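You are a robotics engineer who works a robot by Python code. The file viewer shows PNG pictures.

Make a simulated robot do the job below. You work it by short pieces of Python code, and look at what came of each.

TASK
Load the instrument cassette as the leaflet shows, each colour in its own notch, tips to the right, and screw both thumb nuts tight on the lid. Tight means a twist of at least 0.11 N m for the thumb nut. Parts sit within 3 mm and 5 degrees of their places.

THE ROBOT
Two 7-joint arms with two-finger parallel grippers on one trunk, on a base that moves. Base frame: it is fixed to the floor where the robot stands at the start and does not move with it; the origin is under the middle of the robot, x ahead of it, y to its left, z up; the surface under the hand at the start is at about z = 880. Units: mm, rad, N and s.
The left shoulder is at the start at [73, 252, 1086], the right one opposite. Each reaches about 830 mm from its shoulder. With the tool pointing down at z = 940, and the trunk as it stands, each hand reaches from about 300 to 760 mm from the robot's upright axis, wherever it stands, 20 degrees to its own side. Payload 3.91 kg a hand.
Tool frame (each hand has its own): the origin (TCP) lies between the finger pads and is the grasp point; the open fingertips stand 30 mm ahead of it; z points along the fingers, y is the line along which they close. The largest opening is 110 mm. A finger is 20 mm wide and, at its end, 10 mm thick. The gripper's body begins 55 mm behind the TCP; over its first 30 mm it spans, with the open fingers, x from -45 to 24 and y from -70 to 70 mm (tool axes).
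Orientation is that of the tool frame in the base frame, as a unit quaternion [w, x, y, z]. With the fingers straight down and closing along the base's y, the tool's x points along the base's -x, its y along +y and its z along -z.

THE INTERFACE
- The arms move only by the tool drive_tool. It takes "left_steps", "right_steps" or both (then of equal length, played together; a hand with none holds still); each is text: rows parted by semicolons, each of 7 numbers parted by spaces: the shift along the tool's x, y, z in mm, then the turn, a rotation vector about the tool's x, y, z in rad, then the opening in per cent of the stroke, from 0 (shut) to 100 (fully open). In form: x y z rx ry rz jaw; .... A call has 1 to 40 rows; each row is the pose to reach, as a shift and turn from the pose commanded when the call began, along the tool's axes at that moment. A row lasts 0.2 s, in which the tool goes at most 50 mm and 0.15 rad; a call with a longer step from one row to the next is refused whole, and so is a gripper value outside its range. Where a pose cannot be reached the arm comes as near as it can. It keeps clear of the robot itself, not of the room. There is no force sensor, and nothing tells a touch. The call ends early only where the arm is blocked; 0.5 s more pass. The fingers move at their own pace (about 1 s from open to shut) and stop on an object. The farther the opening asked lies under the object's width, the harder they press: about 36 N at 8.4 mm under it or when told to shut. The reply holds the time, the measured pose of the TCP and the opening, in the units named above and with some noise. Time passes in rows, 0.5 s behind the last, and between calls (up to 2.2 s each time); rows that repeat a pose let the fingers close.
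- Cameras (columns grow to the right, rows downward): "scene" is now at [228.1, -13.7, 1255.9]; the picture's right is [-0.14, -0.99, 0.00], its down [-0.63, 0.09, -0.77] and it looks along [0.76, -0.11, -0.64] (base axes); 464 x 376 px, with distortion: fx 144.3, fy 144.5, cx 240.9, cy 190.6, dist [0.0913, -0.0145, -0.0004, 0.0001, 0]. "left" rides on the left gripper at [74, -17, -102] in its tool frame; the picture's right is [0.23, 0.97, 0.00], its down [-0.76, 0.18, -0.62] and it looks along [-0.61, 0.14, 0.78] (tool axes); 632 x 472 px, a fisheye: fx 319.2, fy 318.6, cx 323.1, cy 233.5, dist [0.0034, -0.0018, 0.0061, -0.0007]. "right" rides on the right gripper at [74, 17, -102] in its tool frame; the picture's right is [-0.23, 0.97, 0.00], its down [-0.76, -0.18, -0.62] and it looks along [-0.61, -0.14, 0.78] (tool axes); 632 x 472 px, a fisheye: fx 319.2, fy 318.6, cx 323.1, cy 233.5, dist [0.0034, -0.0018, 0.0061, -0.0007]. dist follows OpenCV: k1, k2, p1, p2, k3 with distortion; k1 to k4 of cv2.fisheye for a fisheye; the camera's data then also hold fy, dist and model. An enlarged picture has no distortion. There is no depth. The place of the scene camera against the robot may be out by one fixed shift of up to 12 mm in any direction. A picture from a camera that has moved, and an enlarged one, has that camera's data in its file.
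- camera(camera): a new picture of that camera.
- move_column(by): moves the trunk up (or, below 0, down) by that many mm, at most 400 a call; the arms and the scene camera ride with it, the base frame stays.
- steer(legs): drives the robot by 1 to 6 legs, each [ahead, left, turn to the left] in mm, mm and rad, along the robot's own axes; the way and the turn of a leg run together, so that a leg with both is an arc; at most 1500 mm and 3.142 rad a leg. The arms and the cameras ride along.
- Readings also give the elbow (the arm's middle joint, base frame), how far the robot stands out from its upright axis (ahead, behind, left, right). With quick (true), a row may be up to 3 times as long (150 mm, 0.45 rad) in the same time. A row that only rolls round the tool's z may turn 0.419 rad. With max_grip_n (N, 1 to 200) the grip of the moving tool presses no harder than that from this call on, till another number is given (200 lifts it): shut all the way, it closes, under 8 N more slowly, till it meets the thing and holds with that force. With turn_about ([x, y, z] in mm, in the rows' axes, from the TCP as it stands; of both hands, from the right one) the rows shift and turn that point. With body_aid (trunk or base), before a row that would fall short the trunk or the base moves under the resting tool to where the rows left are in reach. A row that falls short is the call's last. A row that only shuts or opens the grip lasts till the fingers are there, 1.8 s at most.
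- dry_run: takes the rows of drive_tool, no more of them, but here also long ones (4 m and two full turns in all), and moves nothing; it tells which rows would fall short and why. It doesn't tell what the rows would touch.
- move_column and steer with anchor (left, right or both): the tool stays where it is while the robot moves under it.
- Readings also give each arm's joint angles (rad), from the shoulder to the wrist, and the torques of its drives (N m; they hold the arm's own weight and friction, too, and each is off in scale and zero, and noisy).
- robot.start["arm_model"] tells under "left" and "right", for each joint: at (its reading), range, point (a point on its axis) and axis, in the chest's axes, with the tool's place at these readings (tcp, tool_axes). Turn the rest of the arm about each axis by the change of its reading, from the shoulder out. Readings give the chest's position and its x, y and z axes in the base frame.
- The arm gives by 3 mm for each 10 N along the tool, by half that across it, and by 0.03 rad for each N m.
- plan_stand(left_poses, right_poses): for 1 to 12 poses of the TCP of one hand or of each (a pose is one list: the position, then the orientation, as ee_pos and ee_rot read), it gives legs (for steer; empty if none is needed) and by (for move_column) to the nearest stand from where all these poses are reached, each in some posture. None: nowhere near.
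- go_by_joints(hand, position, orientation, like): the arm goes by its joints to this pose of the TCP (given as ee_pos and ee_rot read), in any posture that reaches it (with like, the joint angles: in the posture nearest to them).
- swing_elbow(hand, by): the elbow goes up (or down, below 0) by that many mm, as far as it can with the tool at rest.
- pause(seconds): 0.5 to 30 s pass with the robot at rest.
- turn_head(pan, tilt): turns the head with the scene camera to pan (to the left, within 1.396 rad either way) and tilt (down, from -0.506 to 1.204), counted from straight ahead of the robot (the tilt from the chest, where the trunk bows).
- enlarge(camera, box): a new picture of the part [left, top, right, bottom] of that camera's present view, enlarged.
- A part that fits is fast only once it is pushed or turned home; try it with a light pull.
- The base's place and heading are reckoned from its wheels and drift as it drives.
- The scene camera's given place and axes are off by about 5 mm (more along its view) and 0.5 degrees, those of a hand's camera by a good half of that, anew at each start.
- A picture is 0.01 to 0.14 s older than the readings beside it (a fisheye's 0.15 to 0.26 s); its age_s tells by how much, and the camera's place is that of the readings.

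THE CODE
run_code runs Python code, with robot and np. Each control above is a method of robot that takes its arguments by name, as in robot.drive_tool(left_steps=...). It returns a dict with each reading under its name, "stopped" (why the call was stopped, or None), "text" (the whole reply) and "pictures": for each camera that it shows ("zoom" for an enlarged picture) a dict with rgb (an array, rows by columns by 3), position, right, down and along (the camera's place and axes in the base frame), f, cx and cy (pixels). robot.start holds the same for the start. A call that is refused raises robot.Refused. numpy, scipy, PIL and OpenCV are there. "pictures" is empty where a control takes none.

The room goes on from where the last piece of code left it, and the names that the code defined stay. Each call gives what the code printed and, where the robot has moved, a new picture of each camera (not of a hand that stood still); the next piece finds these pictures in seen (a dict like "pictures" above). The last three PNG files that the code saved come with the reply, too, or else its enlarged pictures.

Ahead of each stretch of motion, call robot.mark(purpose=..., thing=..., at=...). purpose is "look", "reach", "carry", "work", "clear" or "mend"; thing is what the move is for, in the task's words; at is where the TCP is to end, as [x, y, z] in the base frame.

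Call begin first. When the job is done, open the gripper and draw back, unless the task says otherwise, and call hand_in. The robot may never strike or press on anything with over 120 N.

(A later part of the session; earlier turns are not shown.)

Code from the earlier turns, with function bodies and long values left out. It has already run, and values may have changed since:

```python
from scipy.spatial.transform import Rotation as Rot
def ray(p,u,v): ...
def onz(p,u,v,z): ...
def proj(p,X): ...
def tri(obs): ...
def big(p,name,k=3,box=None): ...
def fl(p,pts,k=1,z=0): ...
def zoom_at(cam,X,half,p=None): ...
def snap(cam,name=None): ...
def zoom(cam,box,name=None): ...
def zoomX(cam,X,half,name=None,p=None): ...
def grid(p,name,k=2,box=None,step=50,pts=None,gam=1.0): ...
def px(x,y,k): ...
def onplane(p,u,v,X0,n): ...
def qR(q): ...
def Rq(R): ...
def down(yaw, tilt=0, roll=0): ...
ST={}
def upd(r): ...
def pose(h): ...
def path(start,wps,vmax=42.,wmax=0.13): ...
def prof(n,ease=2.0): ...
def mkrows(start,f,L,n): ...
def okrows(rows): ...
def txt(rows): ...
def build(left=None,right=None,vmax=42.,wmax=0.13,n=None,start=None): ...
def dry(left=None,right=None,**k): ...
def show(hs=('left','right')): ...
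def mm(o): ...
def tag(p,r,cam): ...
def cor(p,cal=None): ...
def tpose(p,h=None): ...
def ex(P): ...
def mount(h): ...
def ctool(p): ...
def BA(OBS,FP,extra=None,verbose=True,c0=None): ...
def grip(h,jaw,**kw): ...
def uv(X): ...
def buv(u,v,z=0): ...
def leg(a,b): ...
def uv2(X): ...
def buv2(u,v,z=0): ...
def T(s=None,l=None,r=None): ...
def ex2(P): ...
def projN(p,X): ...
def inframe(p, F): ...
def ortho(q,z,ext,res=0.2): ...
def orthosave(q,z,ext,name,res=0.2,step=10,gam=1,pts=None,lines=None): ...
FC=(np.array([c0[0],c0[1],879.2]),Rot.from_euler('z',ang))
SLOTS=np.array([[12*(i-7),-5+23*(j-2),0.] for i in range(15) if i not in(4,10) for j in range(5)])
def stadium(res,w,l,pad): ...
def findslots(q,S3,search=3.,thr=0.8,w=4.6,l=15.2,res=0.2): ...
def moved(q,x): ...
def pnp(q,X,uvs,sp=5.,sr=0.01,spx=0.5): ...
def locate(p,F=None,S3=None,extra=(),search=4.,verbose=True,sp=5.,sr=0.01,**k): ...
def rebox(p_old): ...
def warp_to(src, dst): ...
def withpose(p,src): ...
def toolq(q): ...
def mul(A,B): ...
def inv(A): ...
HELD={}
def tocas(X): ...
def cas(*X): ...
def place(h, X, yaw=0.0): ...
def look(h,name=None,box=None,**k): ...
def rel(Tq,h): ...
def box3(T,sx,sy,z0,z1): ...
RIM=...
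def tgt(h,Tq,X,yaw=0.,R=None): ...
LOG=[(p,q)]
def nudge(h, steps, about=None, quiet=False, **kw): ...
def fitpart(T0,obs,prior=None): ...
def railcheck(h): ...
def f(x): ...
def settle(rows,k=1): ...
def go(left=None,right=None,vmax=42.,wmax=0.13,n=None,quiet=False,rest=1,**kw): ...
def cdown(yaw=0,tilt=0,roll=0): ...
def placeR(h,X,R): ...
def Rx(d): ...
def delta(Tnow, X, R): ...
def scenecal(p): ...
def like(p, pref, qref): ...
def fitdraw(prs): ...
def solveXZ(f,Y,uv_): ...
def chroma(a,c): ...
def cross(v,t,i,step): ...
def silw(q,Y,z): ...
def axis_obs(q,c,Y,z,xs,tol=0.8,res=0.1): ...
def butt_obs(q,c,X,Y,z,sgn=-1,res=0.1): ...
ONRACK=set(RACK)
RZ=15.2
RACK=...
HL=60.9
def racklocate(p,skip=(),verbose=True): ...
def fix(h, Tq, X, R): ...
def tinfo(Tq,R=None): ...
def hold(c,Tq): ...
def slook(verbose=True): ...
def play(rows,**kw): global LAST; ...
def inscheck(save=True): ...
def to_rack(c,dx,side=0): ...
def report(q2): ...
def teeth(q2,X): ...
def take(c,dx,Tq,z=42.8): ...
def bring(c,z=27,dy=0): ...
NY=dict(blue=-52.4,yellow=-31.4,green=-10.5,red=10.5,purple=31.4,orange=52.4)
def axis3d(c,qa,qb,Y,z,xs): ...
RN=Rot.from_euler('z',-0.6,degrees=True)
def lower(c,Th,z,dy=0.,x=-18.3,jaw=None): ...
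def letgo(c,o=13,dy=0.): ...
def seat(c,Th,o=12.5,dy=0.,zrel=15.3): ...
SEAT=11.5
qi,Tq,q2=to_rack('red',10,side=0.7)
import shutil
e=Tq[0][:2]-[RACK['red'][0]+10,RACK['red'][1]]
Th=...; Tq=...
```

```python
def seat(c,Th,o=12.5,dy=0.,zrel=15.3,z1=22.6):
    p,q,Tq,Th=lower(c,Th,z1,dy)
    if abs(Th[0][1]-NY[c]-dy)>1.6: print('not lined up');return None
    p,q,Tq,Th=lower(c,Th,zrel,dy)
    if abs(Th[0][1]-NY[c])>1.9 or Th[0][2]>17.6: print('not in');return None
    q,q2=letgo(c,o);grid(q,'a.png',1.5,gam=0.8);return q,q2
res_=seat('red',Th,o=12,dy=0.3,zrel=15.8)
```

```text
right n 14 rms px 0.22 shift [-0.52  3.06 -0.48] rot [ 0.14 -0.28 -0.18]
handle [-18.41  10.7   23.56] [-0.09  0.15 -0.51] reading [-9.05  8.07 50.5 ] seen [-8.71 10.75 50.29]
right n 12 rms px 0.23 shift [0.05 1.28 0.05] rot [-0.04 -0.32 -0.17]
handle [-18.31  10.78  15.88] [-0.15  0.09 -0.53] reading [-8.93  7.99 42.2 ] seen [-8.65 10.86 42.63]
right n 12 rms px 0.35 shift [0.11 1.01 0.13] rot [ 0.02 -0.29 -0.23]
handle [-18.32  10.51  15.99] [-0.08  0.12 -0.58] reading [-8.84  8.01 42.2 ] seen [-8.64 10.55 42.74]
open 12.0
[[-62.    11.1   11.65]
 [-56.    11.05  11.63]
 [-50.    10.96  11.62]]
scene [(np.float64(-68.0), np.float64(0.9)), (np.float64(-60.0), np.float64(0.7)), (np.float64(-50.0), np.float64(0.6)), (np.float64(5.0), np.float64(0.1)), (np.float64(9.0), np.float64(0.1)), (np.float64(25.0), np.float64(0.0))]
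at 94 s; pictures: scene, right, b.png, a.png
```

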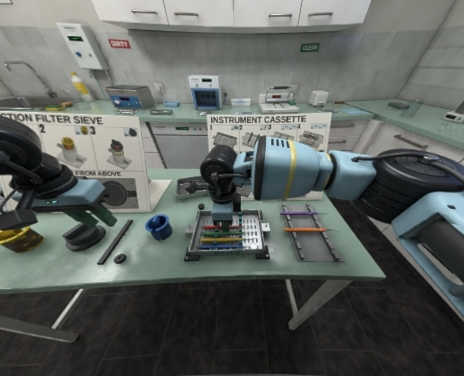

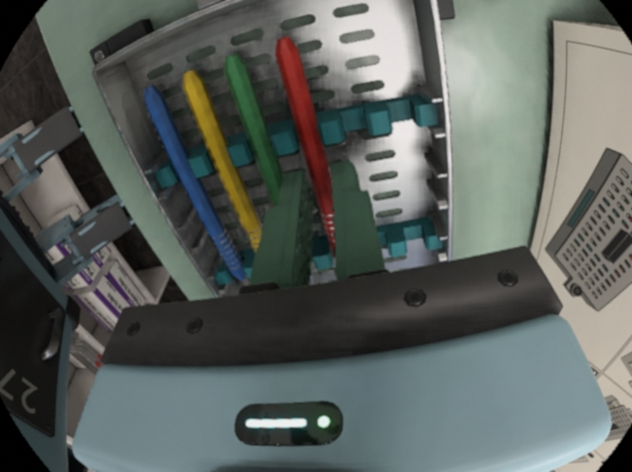

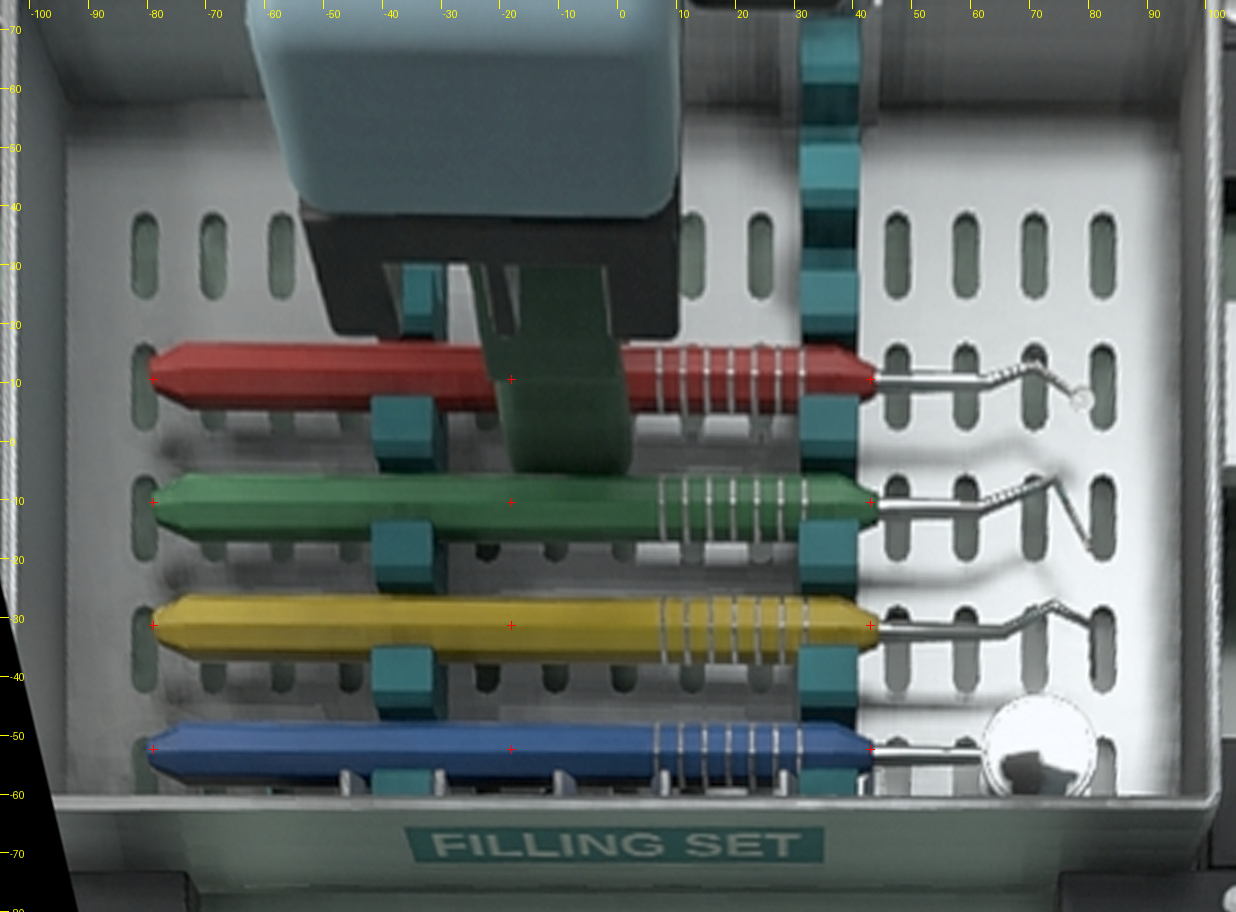

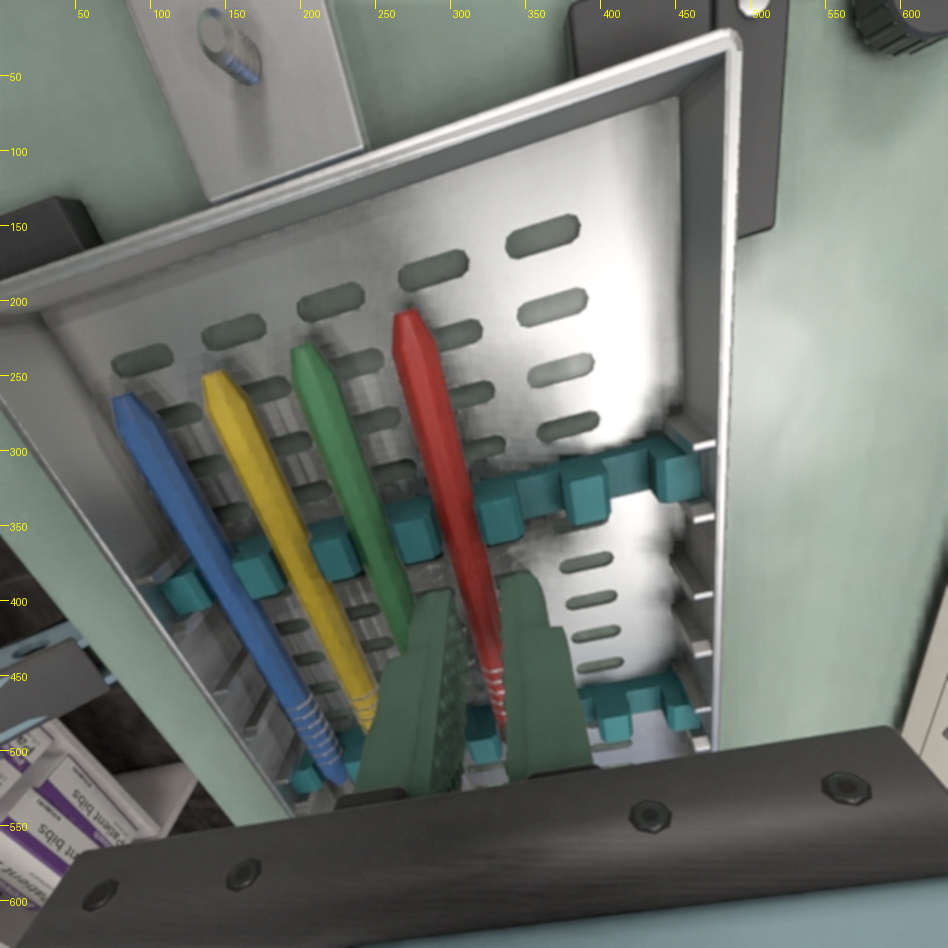

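```python
def locate(p,F=None,S3=None,extra=(),search=4.,verbose=True,sp=5.,sr=0.01,bias=None,**k):
    q0=inframe(cor(p),F or FC);S3=SLOTS if S3 is None else S3
    if bias is not None:q0=moved(q0,bias)
    q=q0
    for sr_ in(search,1.6):
        o=findslots(q,S3,sr_,**k);X=np.array([a[0] for a in o]+[e[0] for e in extra]);uvs=np.array([a[1] for a in o]+[e[1] for e in extra])
        q,x,rms=pnp(q0,X,uvs,sp,sr)
    q['slots']=(X,uvs)
    if verbose:print(p['cam'],'n',len(o),'rms px %.2f'%rms,'shift',x[:3],'rot',np.degrees(x[3:]))
    return q
BI=np.r_[-0.6,1.8,-0.6,np.radians([-0.02,-0.42,-0.22])]
def inscheck(save=True):
    p,q,Tq=look('right',bias=BI,sp=1.5,sr=0.0025,box=[90,0,510,300]);LOG.append((p,q));Th=mul(Tq,HELD['right']);print('handle',*rel(Tq,'right'),'reading',tocas(pose('right')[0]),'seen',Tq[0])
    return p,q,Tq,Th
dxo=178.2-RACK['orange'][0]
qi,Tq,q2=to_rack('orange',dxo,side=0.4);report(q2)
orthosave(qi,RZ,(150,270,-40,80),'a.png',res=0.16,gam=0.8,pts=[(RACK[c][0]-HL,RACK[c][1]) for c in ONRACK])
```

```text
t 95.9 rows 10
right [1440.1 -516.7  942.1] yaw,tilt,roll [-11.71  -0.13   0.1 ] open 20.0 q [2.229, 0.653, -1.585, 1.927, -1.461, 1.592, -0.304]
rack fit {'purple': 7, 'orange': 5} butts 2 shift [ 0.38  1.09 -1.01] [ 0.02  0.01 -0.01] rms 0.36
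tool [176.34  -3.7   61.73] rot [ 0.11  0.1  -0.3 ]
reading [176.24  -4.07  62.9 ]
scene 13 [0.13 0.2  0.1 ] 0.04
blue dY [(np.float64(-58.0), np.float64(-0.3)), (np.float64(-50.0), np.float64(-0.4)), (np.float64(-22.0), np.float64(-0.5)), (np.float64(-15.0), np.float64(-0.4)), (np.float64(-8.0), np.float64(-0.2)), (np.float64(0.0), np.float64(-0.4))] ends -79.68908375884287 43.246771344753206
yellow dY [(np.float64(-66.0), np.float64(0.3)), (np.float64(-58.0), np.float64(0.2)), (np.float64(-50.0), np.float64(0.2)), (np.float64(-22.0), np.float64(0.0)), (np.float64(-15.0), np.float64(-0.1)), (np.float64(-8.0), np.float64(-0.2)), (np.float64(0.0), np.float64(-0.3))] ends -78.81060892313863 44.171453717304146
green dY [(np.float64(-66.0), np.float64(-0.6)), (np.float64(-58.0), np.float64(-0.6)), (np.float64(-50.0), np.float64(-0.7)), (np.float64(-22.0), np.float64(-0.6)), (np.float64(-15.0), np.float64(-0.6)), (np.float64(-8.0), np.float64(-0.6)), (np.float64(0.0), np.float64(-0.7))] ends -79.0834276190931 44.003877721161864
red dY [(np.float64(-58.0), np.float64(0.7)), (np.float64(-22.0), np.float64(0.5)), (np.float64(-15.0), np.float64(0.3)), (np.float64(-8.0), np.float64(0.2))] ends -78.82425402959203 43.44103269832377
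at 96 s; pictures: scene, right, b.png, a.png
```

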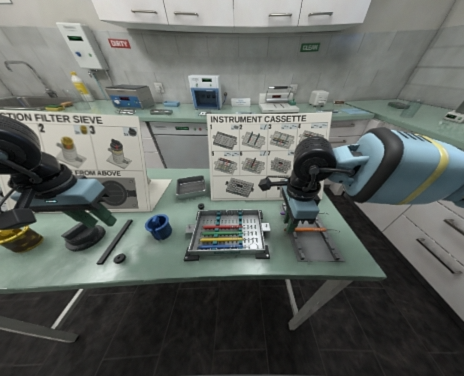

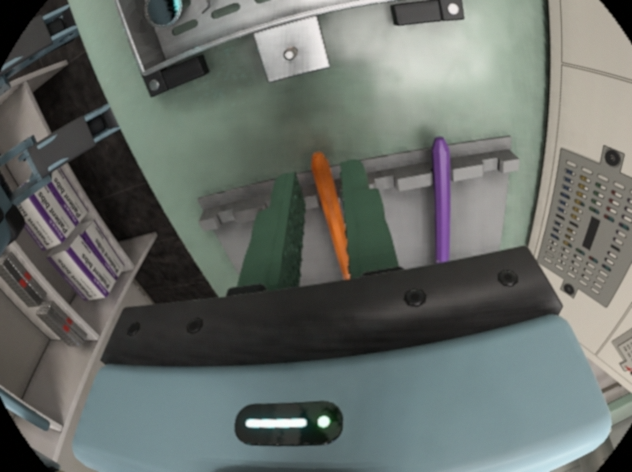

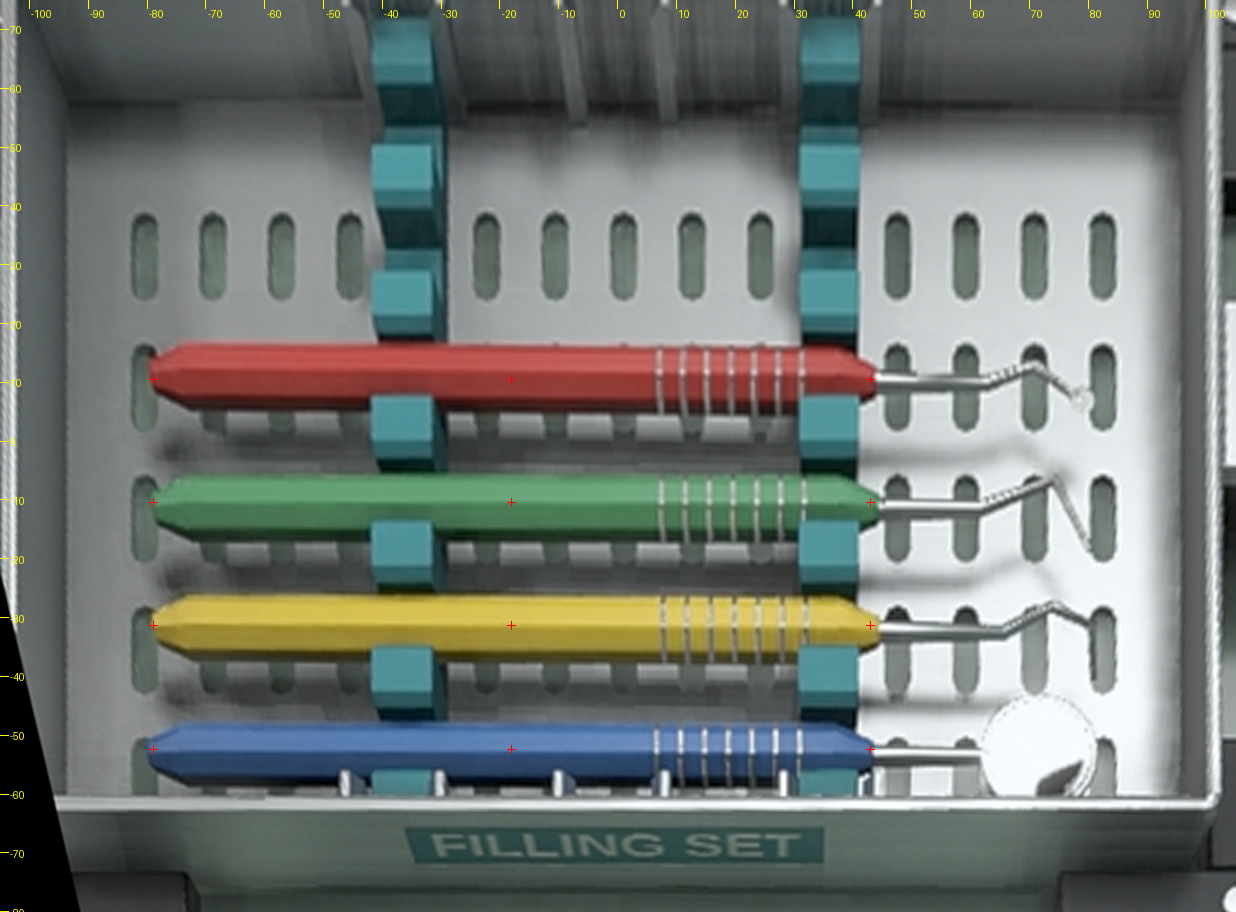

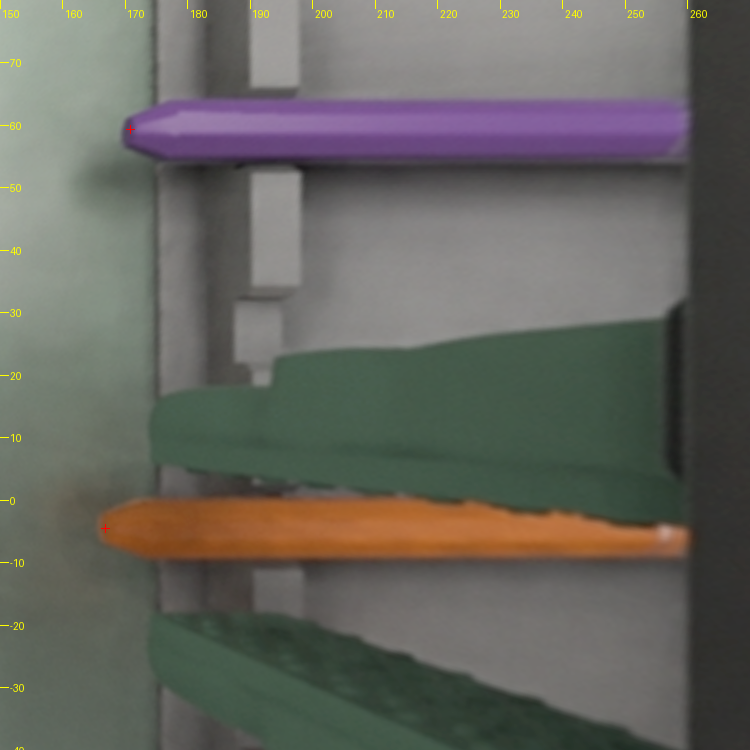

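```python
qi=take('orange',177.2-RACK['orange'][0],Tq,z=42.8)
if 7<ST['right_opening']<9.5:
    p,q,Tq,Th=bring('orange',z=32,dy=-4.5)
    grid(q,'a.png',1.5,gam=0.8,pts=[Th[0]+Th[1].apply([s,0,0]) for s in(-HL,-30,0,30,HL)]+RIM)
    q2=slook();orthosave(q2,Th[0][2],(-105,105,-80,75),'b.png',res=0.17,gam=0.8,pts=[Th[0]+Th[1].apply([s,0,0]) for s in(-HL,-30,0,30,HL)])
```

```text
right [1442.1 -519.9  922.3] yaw,tilt,roll [-11.14  -0.13   0.1 ] open 7.7 q [2.196, 0.661, -1.6, 1.939, -1.497, 1.567, -0.311]
rack fit {'purple': 3, 'orange': 0} butts 1 shift [ 0.49 -0.44  0.08] [-0.01 -0.01  0.  ] rms 0.27
tool [179.14  -4.63  43.04] rot [-0.06 -0.03  0.21]
handle in tool [-48.6   -0.12  27.86] [-1.  0.  0.]
t 100.4 rows 12
right [1212.5 -415.8  939.9] yaw,tilt,roll [-11.7    0.51  -0.52] open 7.7 q [2.213, -0.129, -1.595, 1.112, -1.454, 1.593, -0.337]
right n 7 rms px 0.38 shift [-0.67  0.55 -0.76] rot [ 0.06  0.03 -0.07]
handle [-18.28  52.88  32.34] [-0.37 -0.88 -0.55] reading [-66.74  50.16  60.7 ] seen [-67.3   53.63  59.43]
scene 16 [0.16 0.12 0.23] 0.06
at 100 s; pictures: scene, right, a.png, b.png
```

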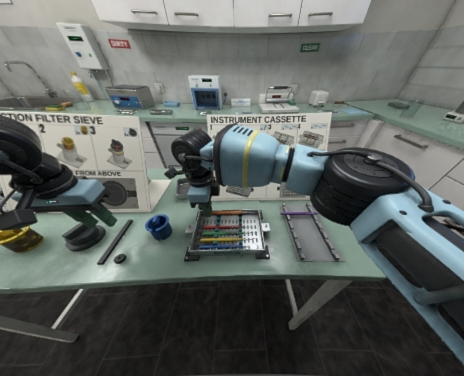

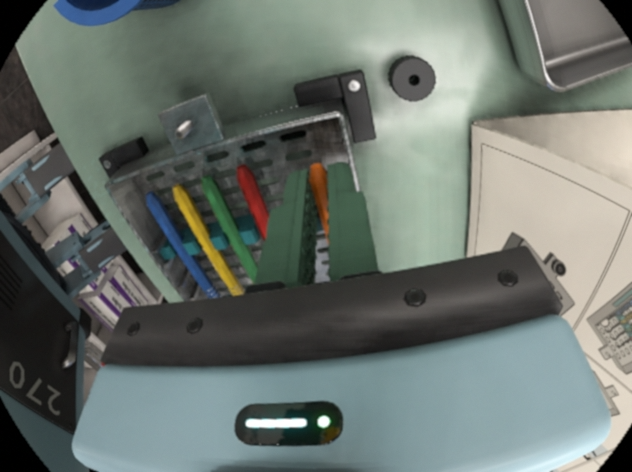

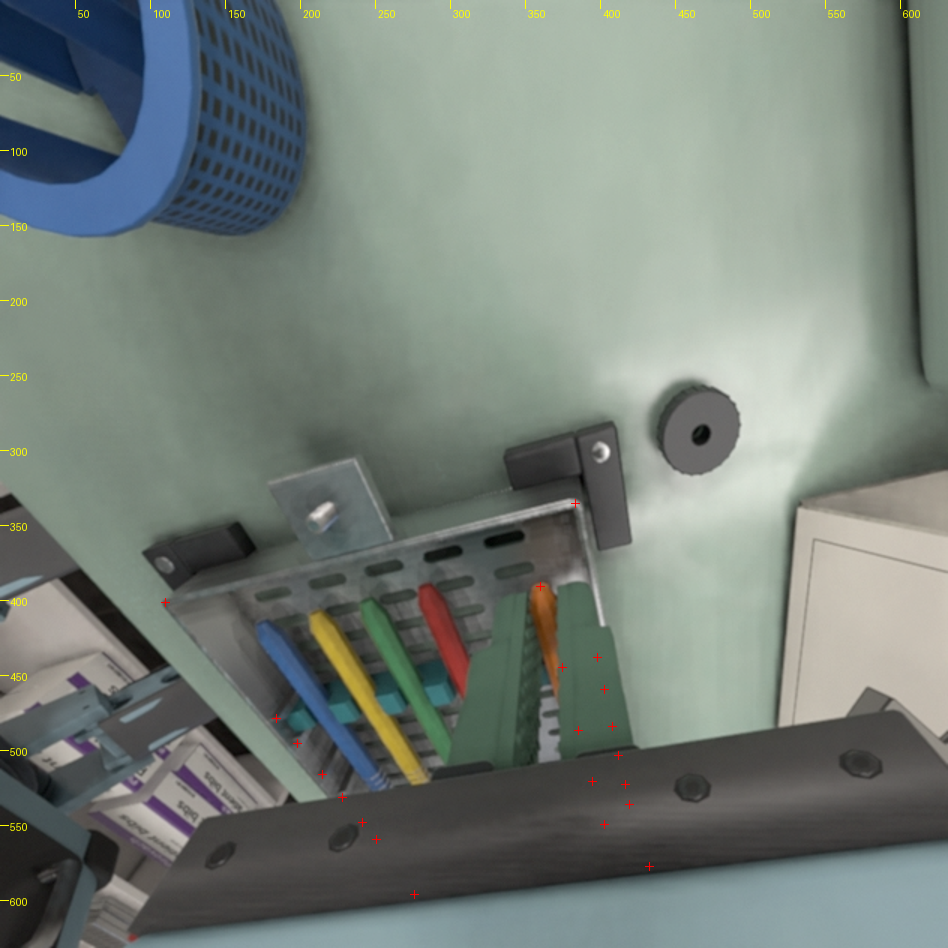

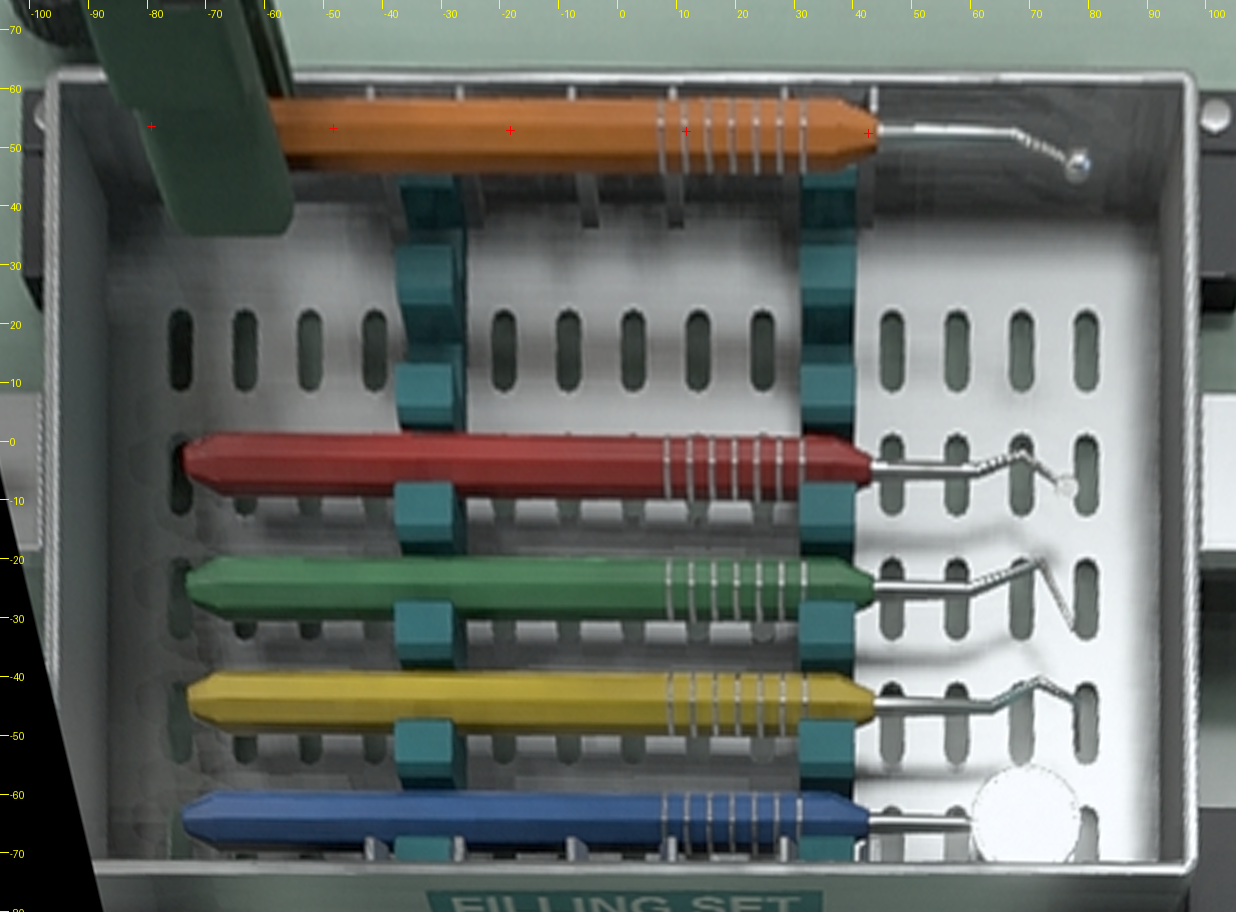

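```python
RN0=RN;RN=Rot.from_euler('z',0.6,degrees=True)
d=delta(Th,[-18.6,51.7,23],RN);a=list(d);a[2]=-1.5;b=list(d);b[2]=-5
nudge('right',[a,b,d,d,d],about=HELD['right'][0],quiet=True);p,q,Tq,Th=inscheck()
q2=slook();print('scene',[(a[0][0],round(a[0][1],1)) for a in axis_obs(q2,'orange',52,Th[0][2],[-52,-46,-20,-5,25],tol=1.5)],butt_obs(q2,'orange',Th[0][0]+HL,52.4,Th[0][2],1))
z=zoom('right',[260,60,440,240]);grid(withpose(z,q),'a.png',1.5,gam=0.7,pts=RIM)
orthosave(q2,Th[0][2],(-105,105,0,85),'b.png',res=0.17,gam=0.8,pts=[Th[0]+Th[1].apply([s,0,0]) for s in(-HL,-30,0,30,HL)]);print(ST['right_joint torques'])
```

```text
right n 7 rms px 0.38 shift [ 1.39 -0.81  1.21] rot [-0.01 -0.03 -0.01]
handle [-17.48  51.03  22.23] [0.04 0.13 0.39] reading [-67.29  47.3   50.5 ] seen [-66.03  50.78  50.17]
scene 17 [0.2  0.28 0.25] 0.1
scene [(np.float64(-52.0), np.float64(50.2)), (np.float64(-46.0), np.float64(50.3)), (np.float64(-20.0), np.float64(50.2)), (np.float64(-5.0), np.float64(50.3)), (np.float64(25.0), np.float64(50.6))] 44.96513176601267
[18.94, 0.7, 6.95, -1.06, 0.02, 0.11, -0.16]
at 102 s; pictures: scene, right, a.png, b.png
```

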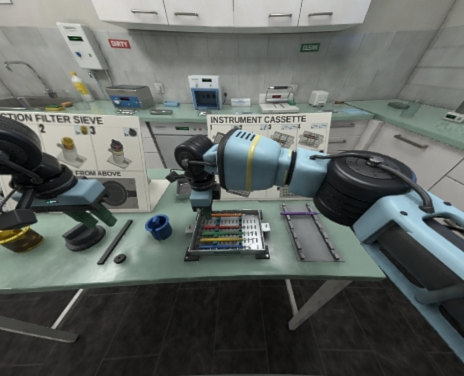

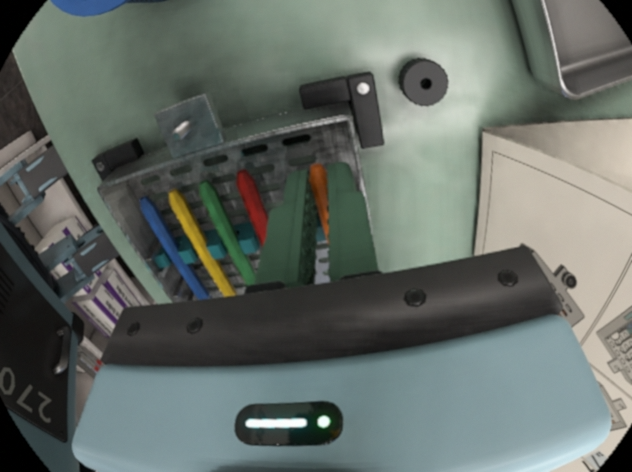

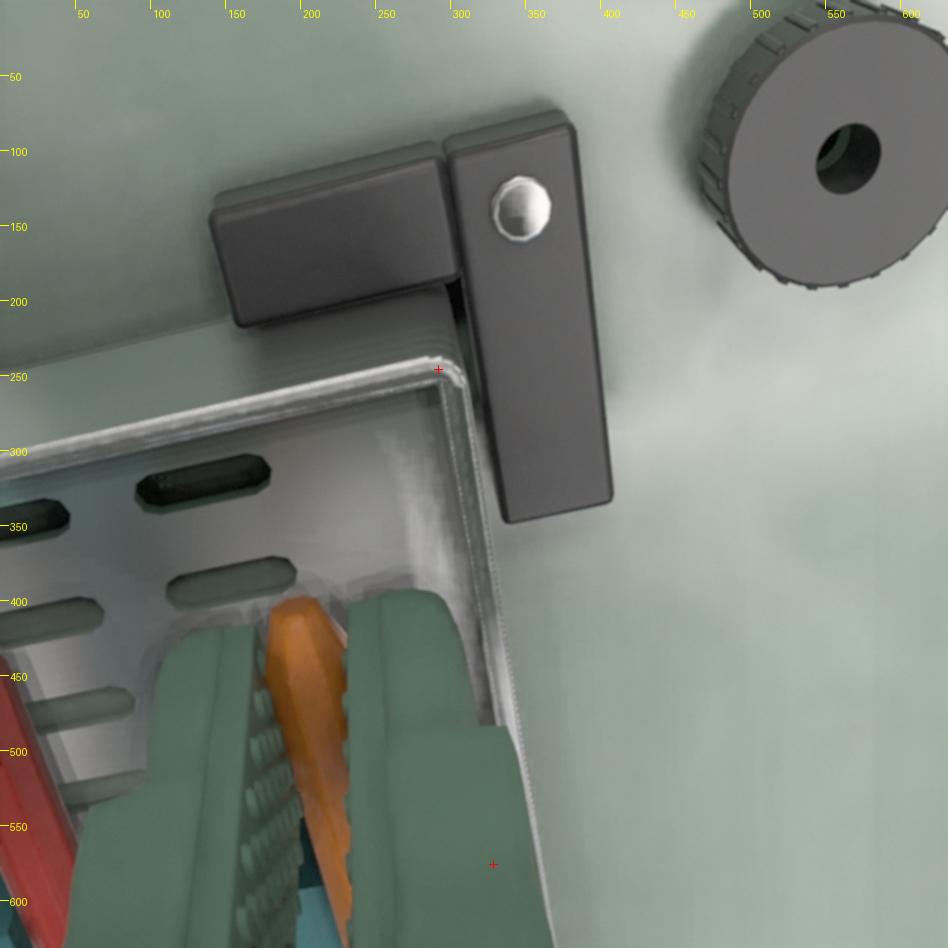

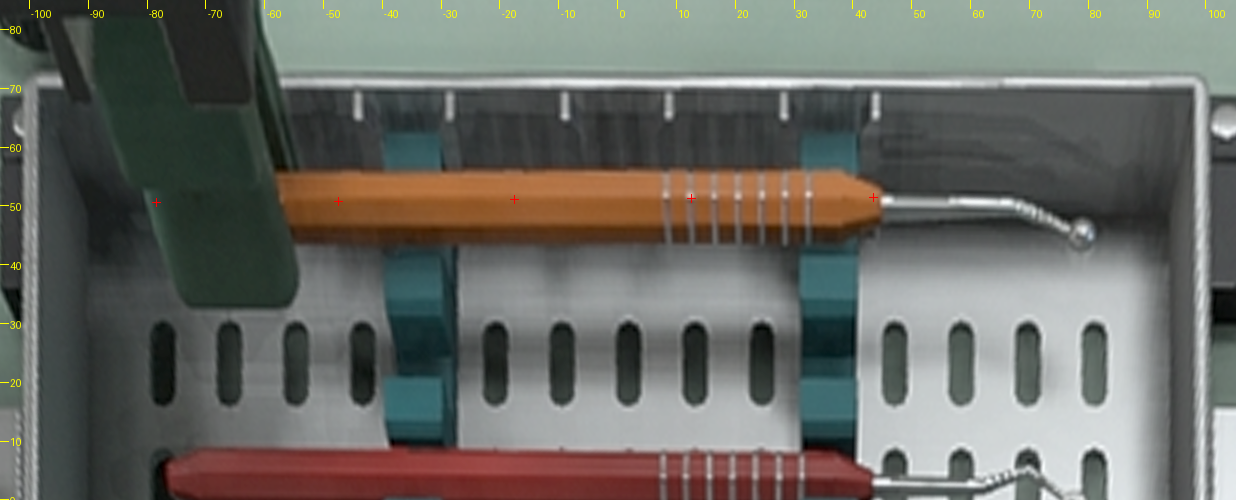

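```python
d=[-1.4,1.1,-6.2,0,0,0];a=[-1.4,1.1,-2,0,0,0]
nudge('right',[a,d,d,d],about=HELD['right'][0],quiet=True);p,q,Tq,Th=inscheck()
q2=slook();print('scene',[(a[0][0],round(a[0][1],1)) for a in axis_obs(q2,'orange',52,Th[0][2],[-52,-46,-20,-5,25],tol=1.5)],butt_obs(q2,'orange',Th[0][0]+HL,52.4,Th[0][2],1))
if abs(Th[0][1]-52.2)<1.4 and Th[0][2]<17.6:
    q,q2=letgo('orange',12,dy=-0.4)
z=zoom('right',[260,60,440,240]);grid(withpose(z,q),'a.png',1.5,gam=0.7,pts=RIM)
```

```text
right n 7 rms px 0.35 shift [ 0.63  1.43 -0.25] rot [ 0.09 -0.01 -0.05]
handle [-18.79  52.09  17.35] [0.18 0.11 0.47] reading [-68.37  48.1   46.2 ] seen [-67.34  51.71  45.29]
scene 11 [0.14 0.15 0.32] 0.15
scene [(np.float64(-52.0), np.float64(50.9)), (np.float64(-46.0), np.float64(51.0)), (np.float64(-20.0), np.float64(51.1)), (np.float64(-5.0), np.float64(51.1)), (np.float64(25.0), np.float64(51.5))] 43.330175151971055
right n 6 rms px 0.27 shift [-0.54  0.53 -0.96] rot [ 0.08  0.02 -0.19]
handle [-19.11  50.91  17.18] [0.2  0.14 0.36] reading [-67.64  47.03  44.8 ] seen [-67.66  50.61  45.14]
open 12.0
[]
scene [(np.float64(-50.0), np.float64(-0.6)), (np.float64(5.0), np.float64(1.2)), (np.float64(9.0), np.float64(1.4)), (np.float64(17.0), np.float64(1.8)), (np.float64(25.0), np.float64(1.9))]
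at 103 s; pictures: scene, right, b.png, a.png
```

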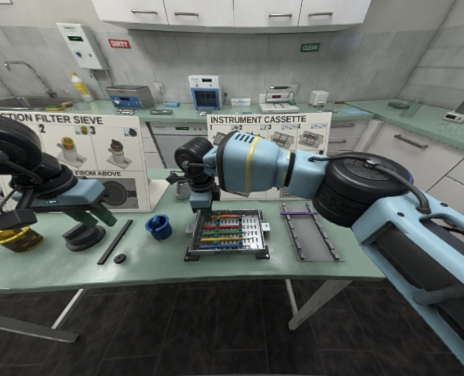

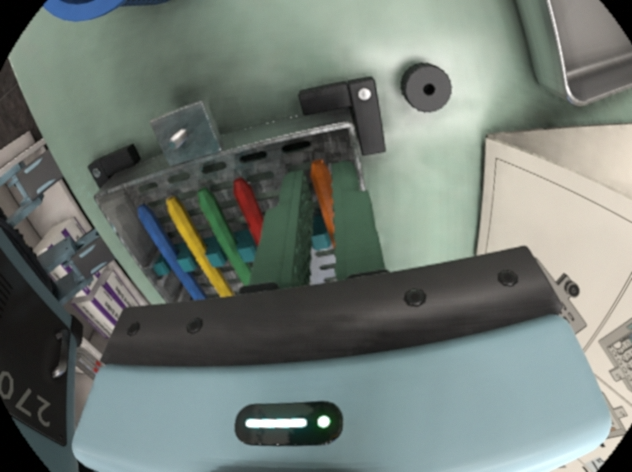

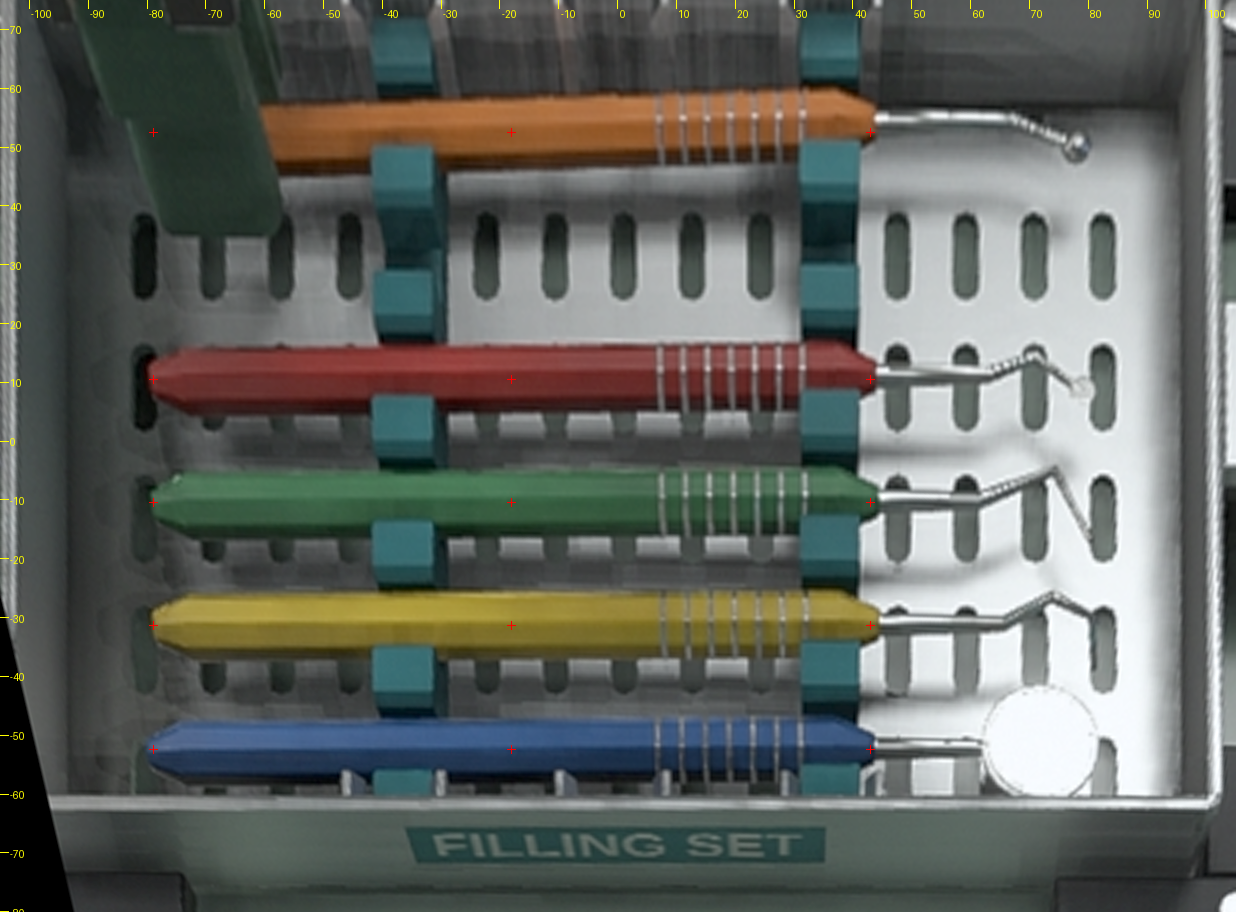

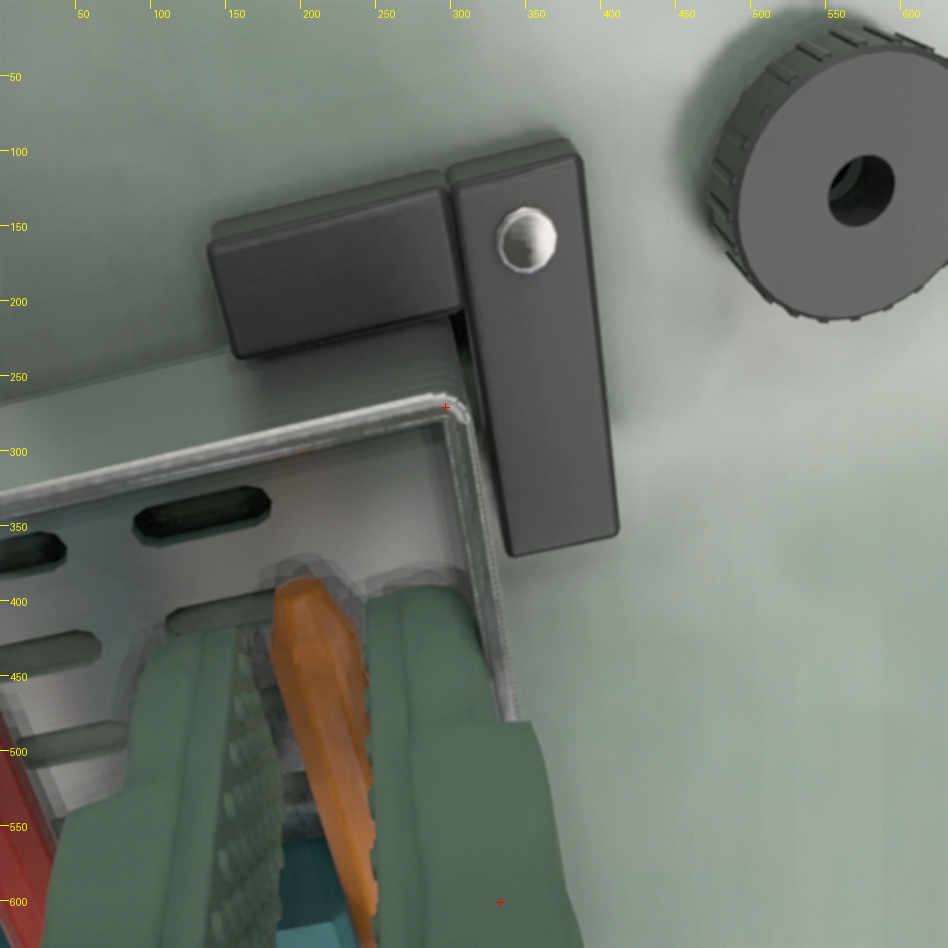

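```python
RN=Rot.identity()
qi,Tq,q2=to_rack('purple',10,side=0);report(q2);print('tooth edges',teeth(q2,-36),teeth(q2,36))
e=Tq[0][:2]-[RACK['purple'][0]+10,RACK['purple'][1]]
def racklocate2(p,skip=(),verbose=True,_f=racklocate):
    try: return _f(p,(),verbose)
    except Exception as ex: print(ex);return inframe(cor(p),FC)
_rl=racklocate;racklocate=racklocate2
if np.abs(e).max()<5:
    qi=take('purple',10,Tq,z=43)
    if 7<ST['right_opening']<9.5:
        p,q,Tq,Th=bring('purple',z=26,dy=-3.5)
        grid(q,'a.png',1.5,gam=0.8,pts=[Th[0]+Th[1].apply([s,0,0]) for s in(-HL,-30,0,30,HL)])
        for c in('red','orange'):print(c,axis3d(c,q,q2,NY[c],SEAT,[-68,-60,-52,-22,-12,0,20]))
```

```text
t 106.3 rows 14
right [1516.8 -466.9  940.4] yaw,tilt,roll [-11.02  -0.23  -0.02] open 20.1 q [2.227, 0.719, -1.6, 1.698, -1.473, 1.604, -0.609]
rack fit {'purple': 8} butts 1 shift [ 0.66 -0.61  0.08] [-0.01 -0.02 -0.01] rms 0.24
tool [241.9   61.24  62.28] rot [0.07 0.29 0.14]
reading [241.67  59.82  61.2 ]
scene 7 [-0.18  0.05 -0.24] 0.11
blue dY [(np.float64(-58.0), np.float64(-0.3)), (np.float64(-50.0), np.float64(-0.3)), (np.float64(-22.0), np.float64(-0.0)), (np.float64(-15.0), np.float64(0.0))] ends -79.14580721966699 43.5257351932927
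yellow dY [(np.float64(-66.0), np.float64(0.1)), (np.float64(-58.0), np.float64(0.0)), (np.float64(-50.0), np.float64(0.0)), (np.float64(-22.0), np.float64(0.3)), (np.float64(-15.0), np.float64(0.2)), (np.float64(-8.0), np.float64(0.2)), (np.float64(0.0), np.float64(0.3))] ends -78.54238801907823 44.47733469215562
green dY [(np.float64(-66.0), np.float64(-0.6)), (np.float64(-58.0), np.float64(-0.6)), (np.float64(-50.0), np.float64(-0.5)), (np.float64(-22.0), np.float64(0.0)), (np.float64(-15.0), np.float64(0.1)), (np.float64(-8.0), np.float64(-0.1)), (np.float64(0.0), np.float64(-0.0))] ends -78.81012599364752 44.19370634224579
red dY [(np.float64(-66.0), np.float64(-0.5)), (np.float64(-58.0), np.float64(-0.4)), (np.float64(-50.0), np.float64(-0.3)), (np.float64(-22.0), np.float64(-0.0)), (np.float64(-15.0), np.float64(0.1)), (np.float64(-8.0), np.float64(0.1))] ends -78.77136845681893 43.77553770198052
orange dY [(np.float64(-66.0), np.float64(-1.5)), (np.float64(-58.0), np.float64(-1.5)), (np.float64(-50.0), np.float64(-1.2)), (np.float64(-22.0), np.float64(0.1)), (np.float64(-15.0), np.float64(0.4)), (np.float64(-8.0), np.float64(0.3)), (np.float64(0.0), np.float64(0.8))] ends -79.39475802814539 43.86656376202319
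tooth edges [2.3  2.65 3.   2.95 3.3 ] [3.5  4.05 4.3  4.35 4.6 ]
right [1516.3 -469.2  921.9] yaw,tilt,roll [-11.25   0.17  -0.56] open 8.0 q [2.197, 0.721, -1.614, 1.709, -1.497, 1.583, -0.595]
rack fit {'purple': 5} butts 1 shift [-0.25  1.34 -0.15] [ 0.02  0.   -0.01] rms 0.36
tool [242.48  60.11  42.44] rot [-0.5  -0.1  -0.11]
handle in tool [10.78 -0.64 27.22] [-1.  0.  0.]
t 110.9 rows 12
right [1264.3 -445.9  928.6] yaw,tilt,roll [-11.93   0.19   0.37] open 8.0 q [2.215, 0.082, -1.607, 1.426, -1.468, 1.562, -0.23]
right n 6 rms px 0.61 shift [-0.2  -0.94 -0.33] rot [ 0.02 -0.04 -0.21]
handle [-20.32  34.53  23.53] [ 0.36 -0.69 -1.23] reading [-10.04  30.82  49.4 ] seen [-9.93 34.23 50.9 ]
red [[-68.    10.28  11.5 ]
 [-60.    10.2   11.11]
 [-52.    10.33  11.33]
 [-22.    10.52  11.42]
 [-12.    10.54  11.56]]
orange [[-68.    50.73  11.64]
 [-60.    50.85  11.64]
 [-52.    50.97  11.55]
 [-22.    52.19  11.88]
 [-12.    52.69  11.56]
 [  0.    53.22  11.49]]
at 111 s; pictures: scene, right, b.png, a.png
```

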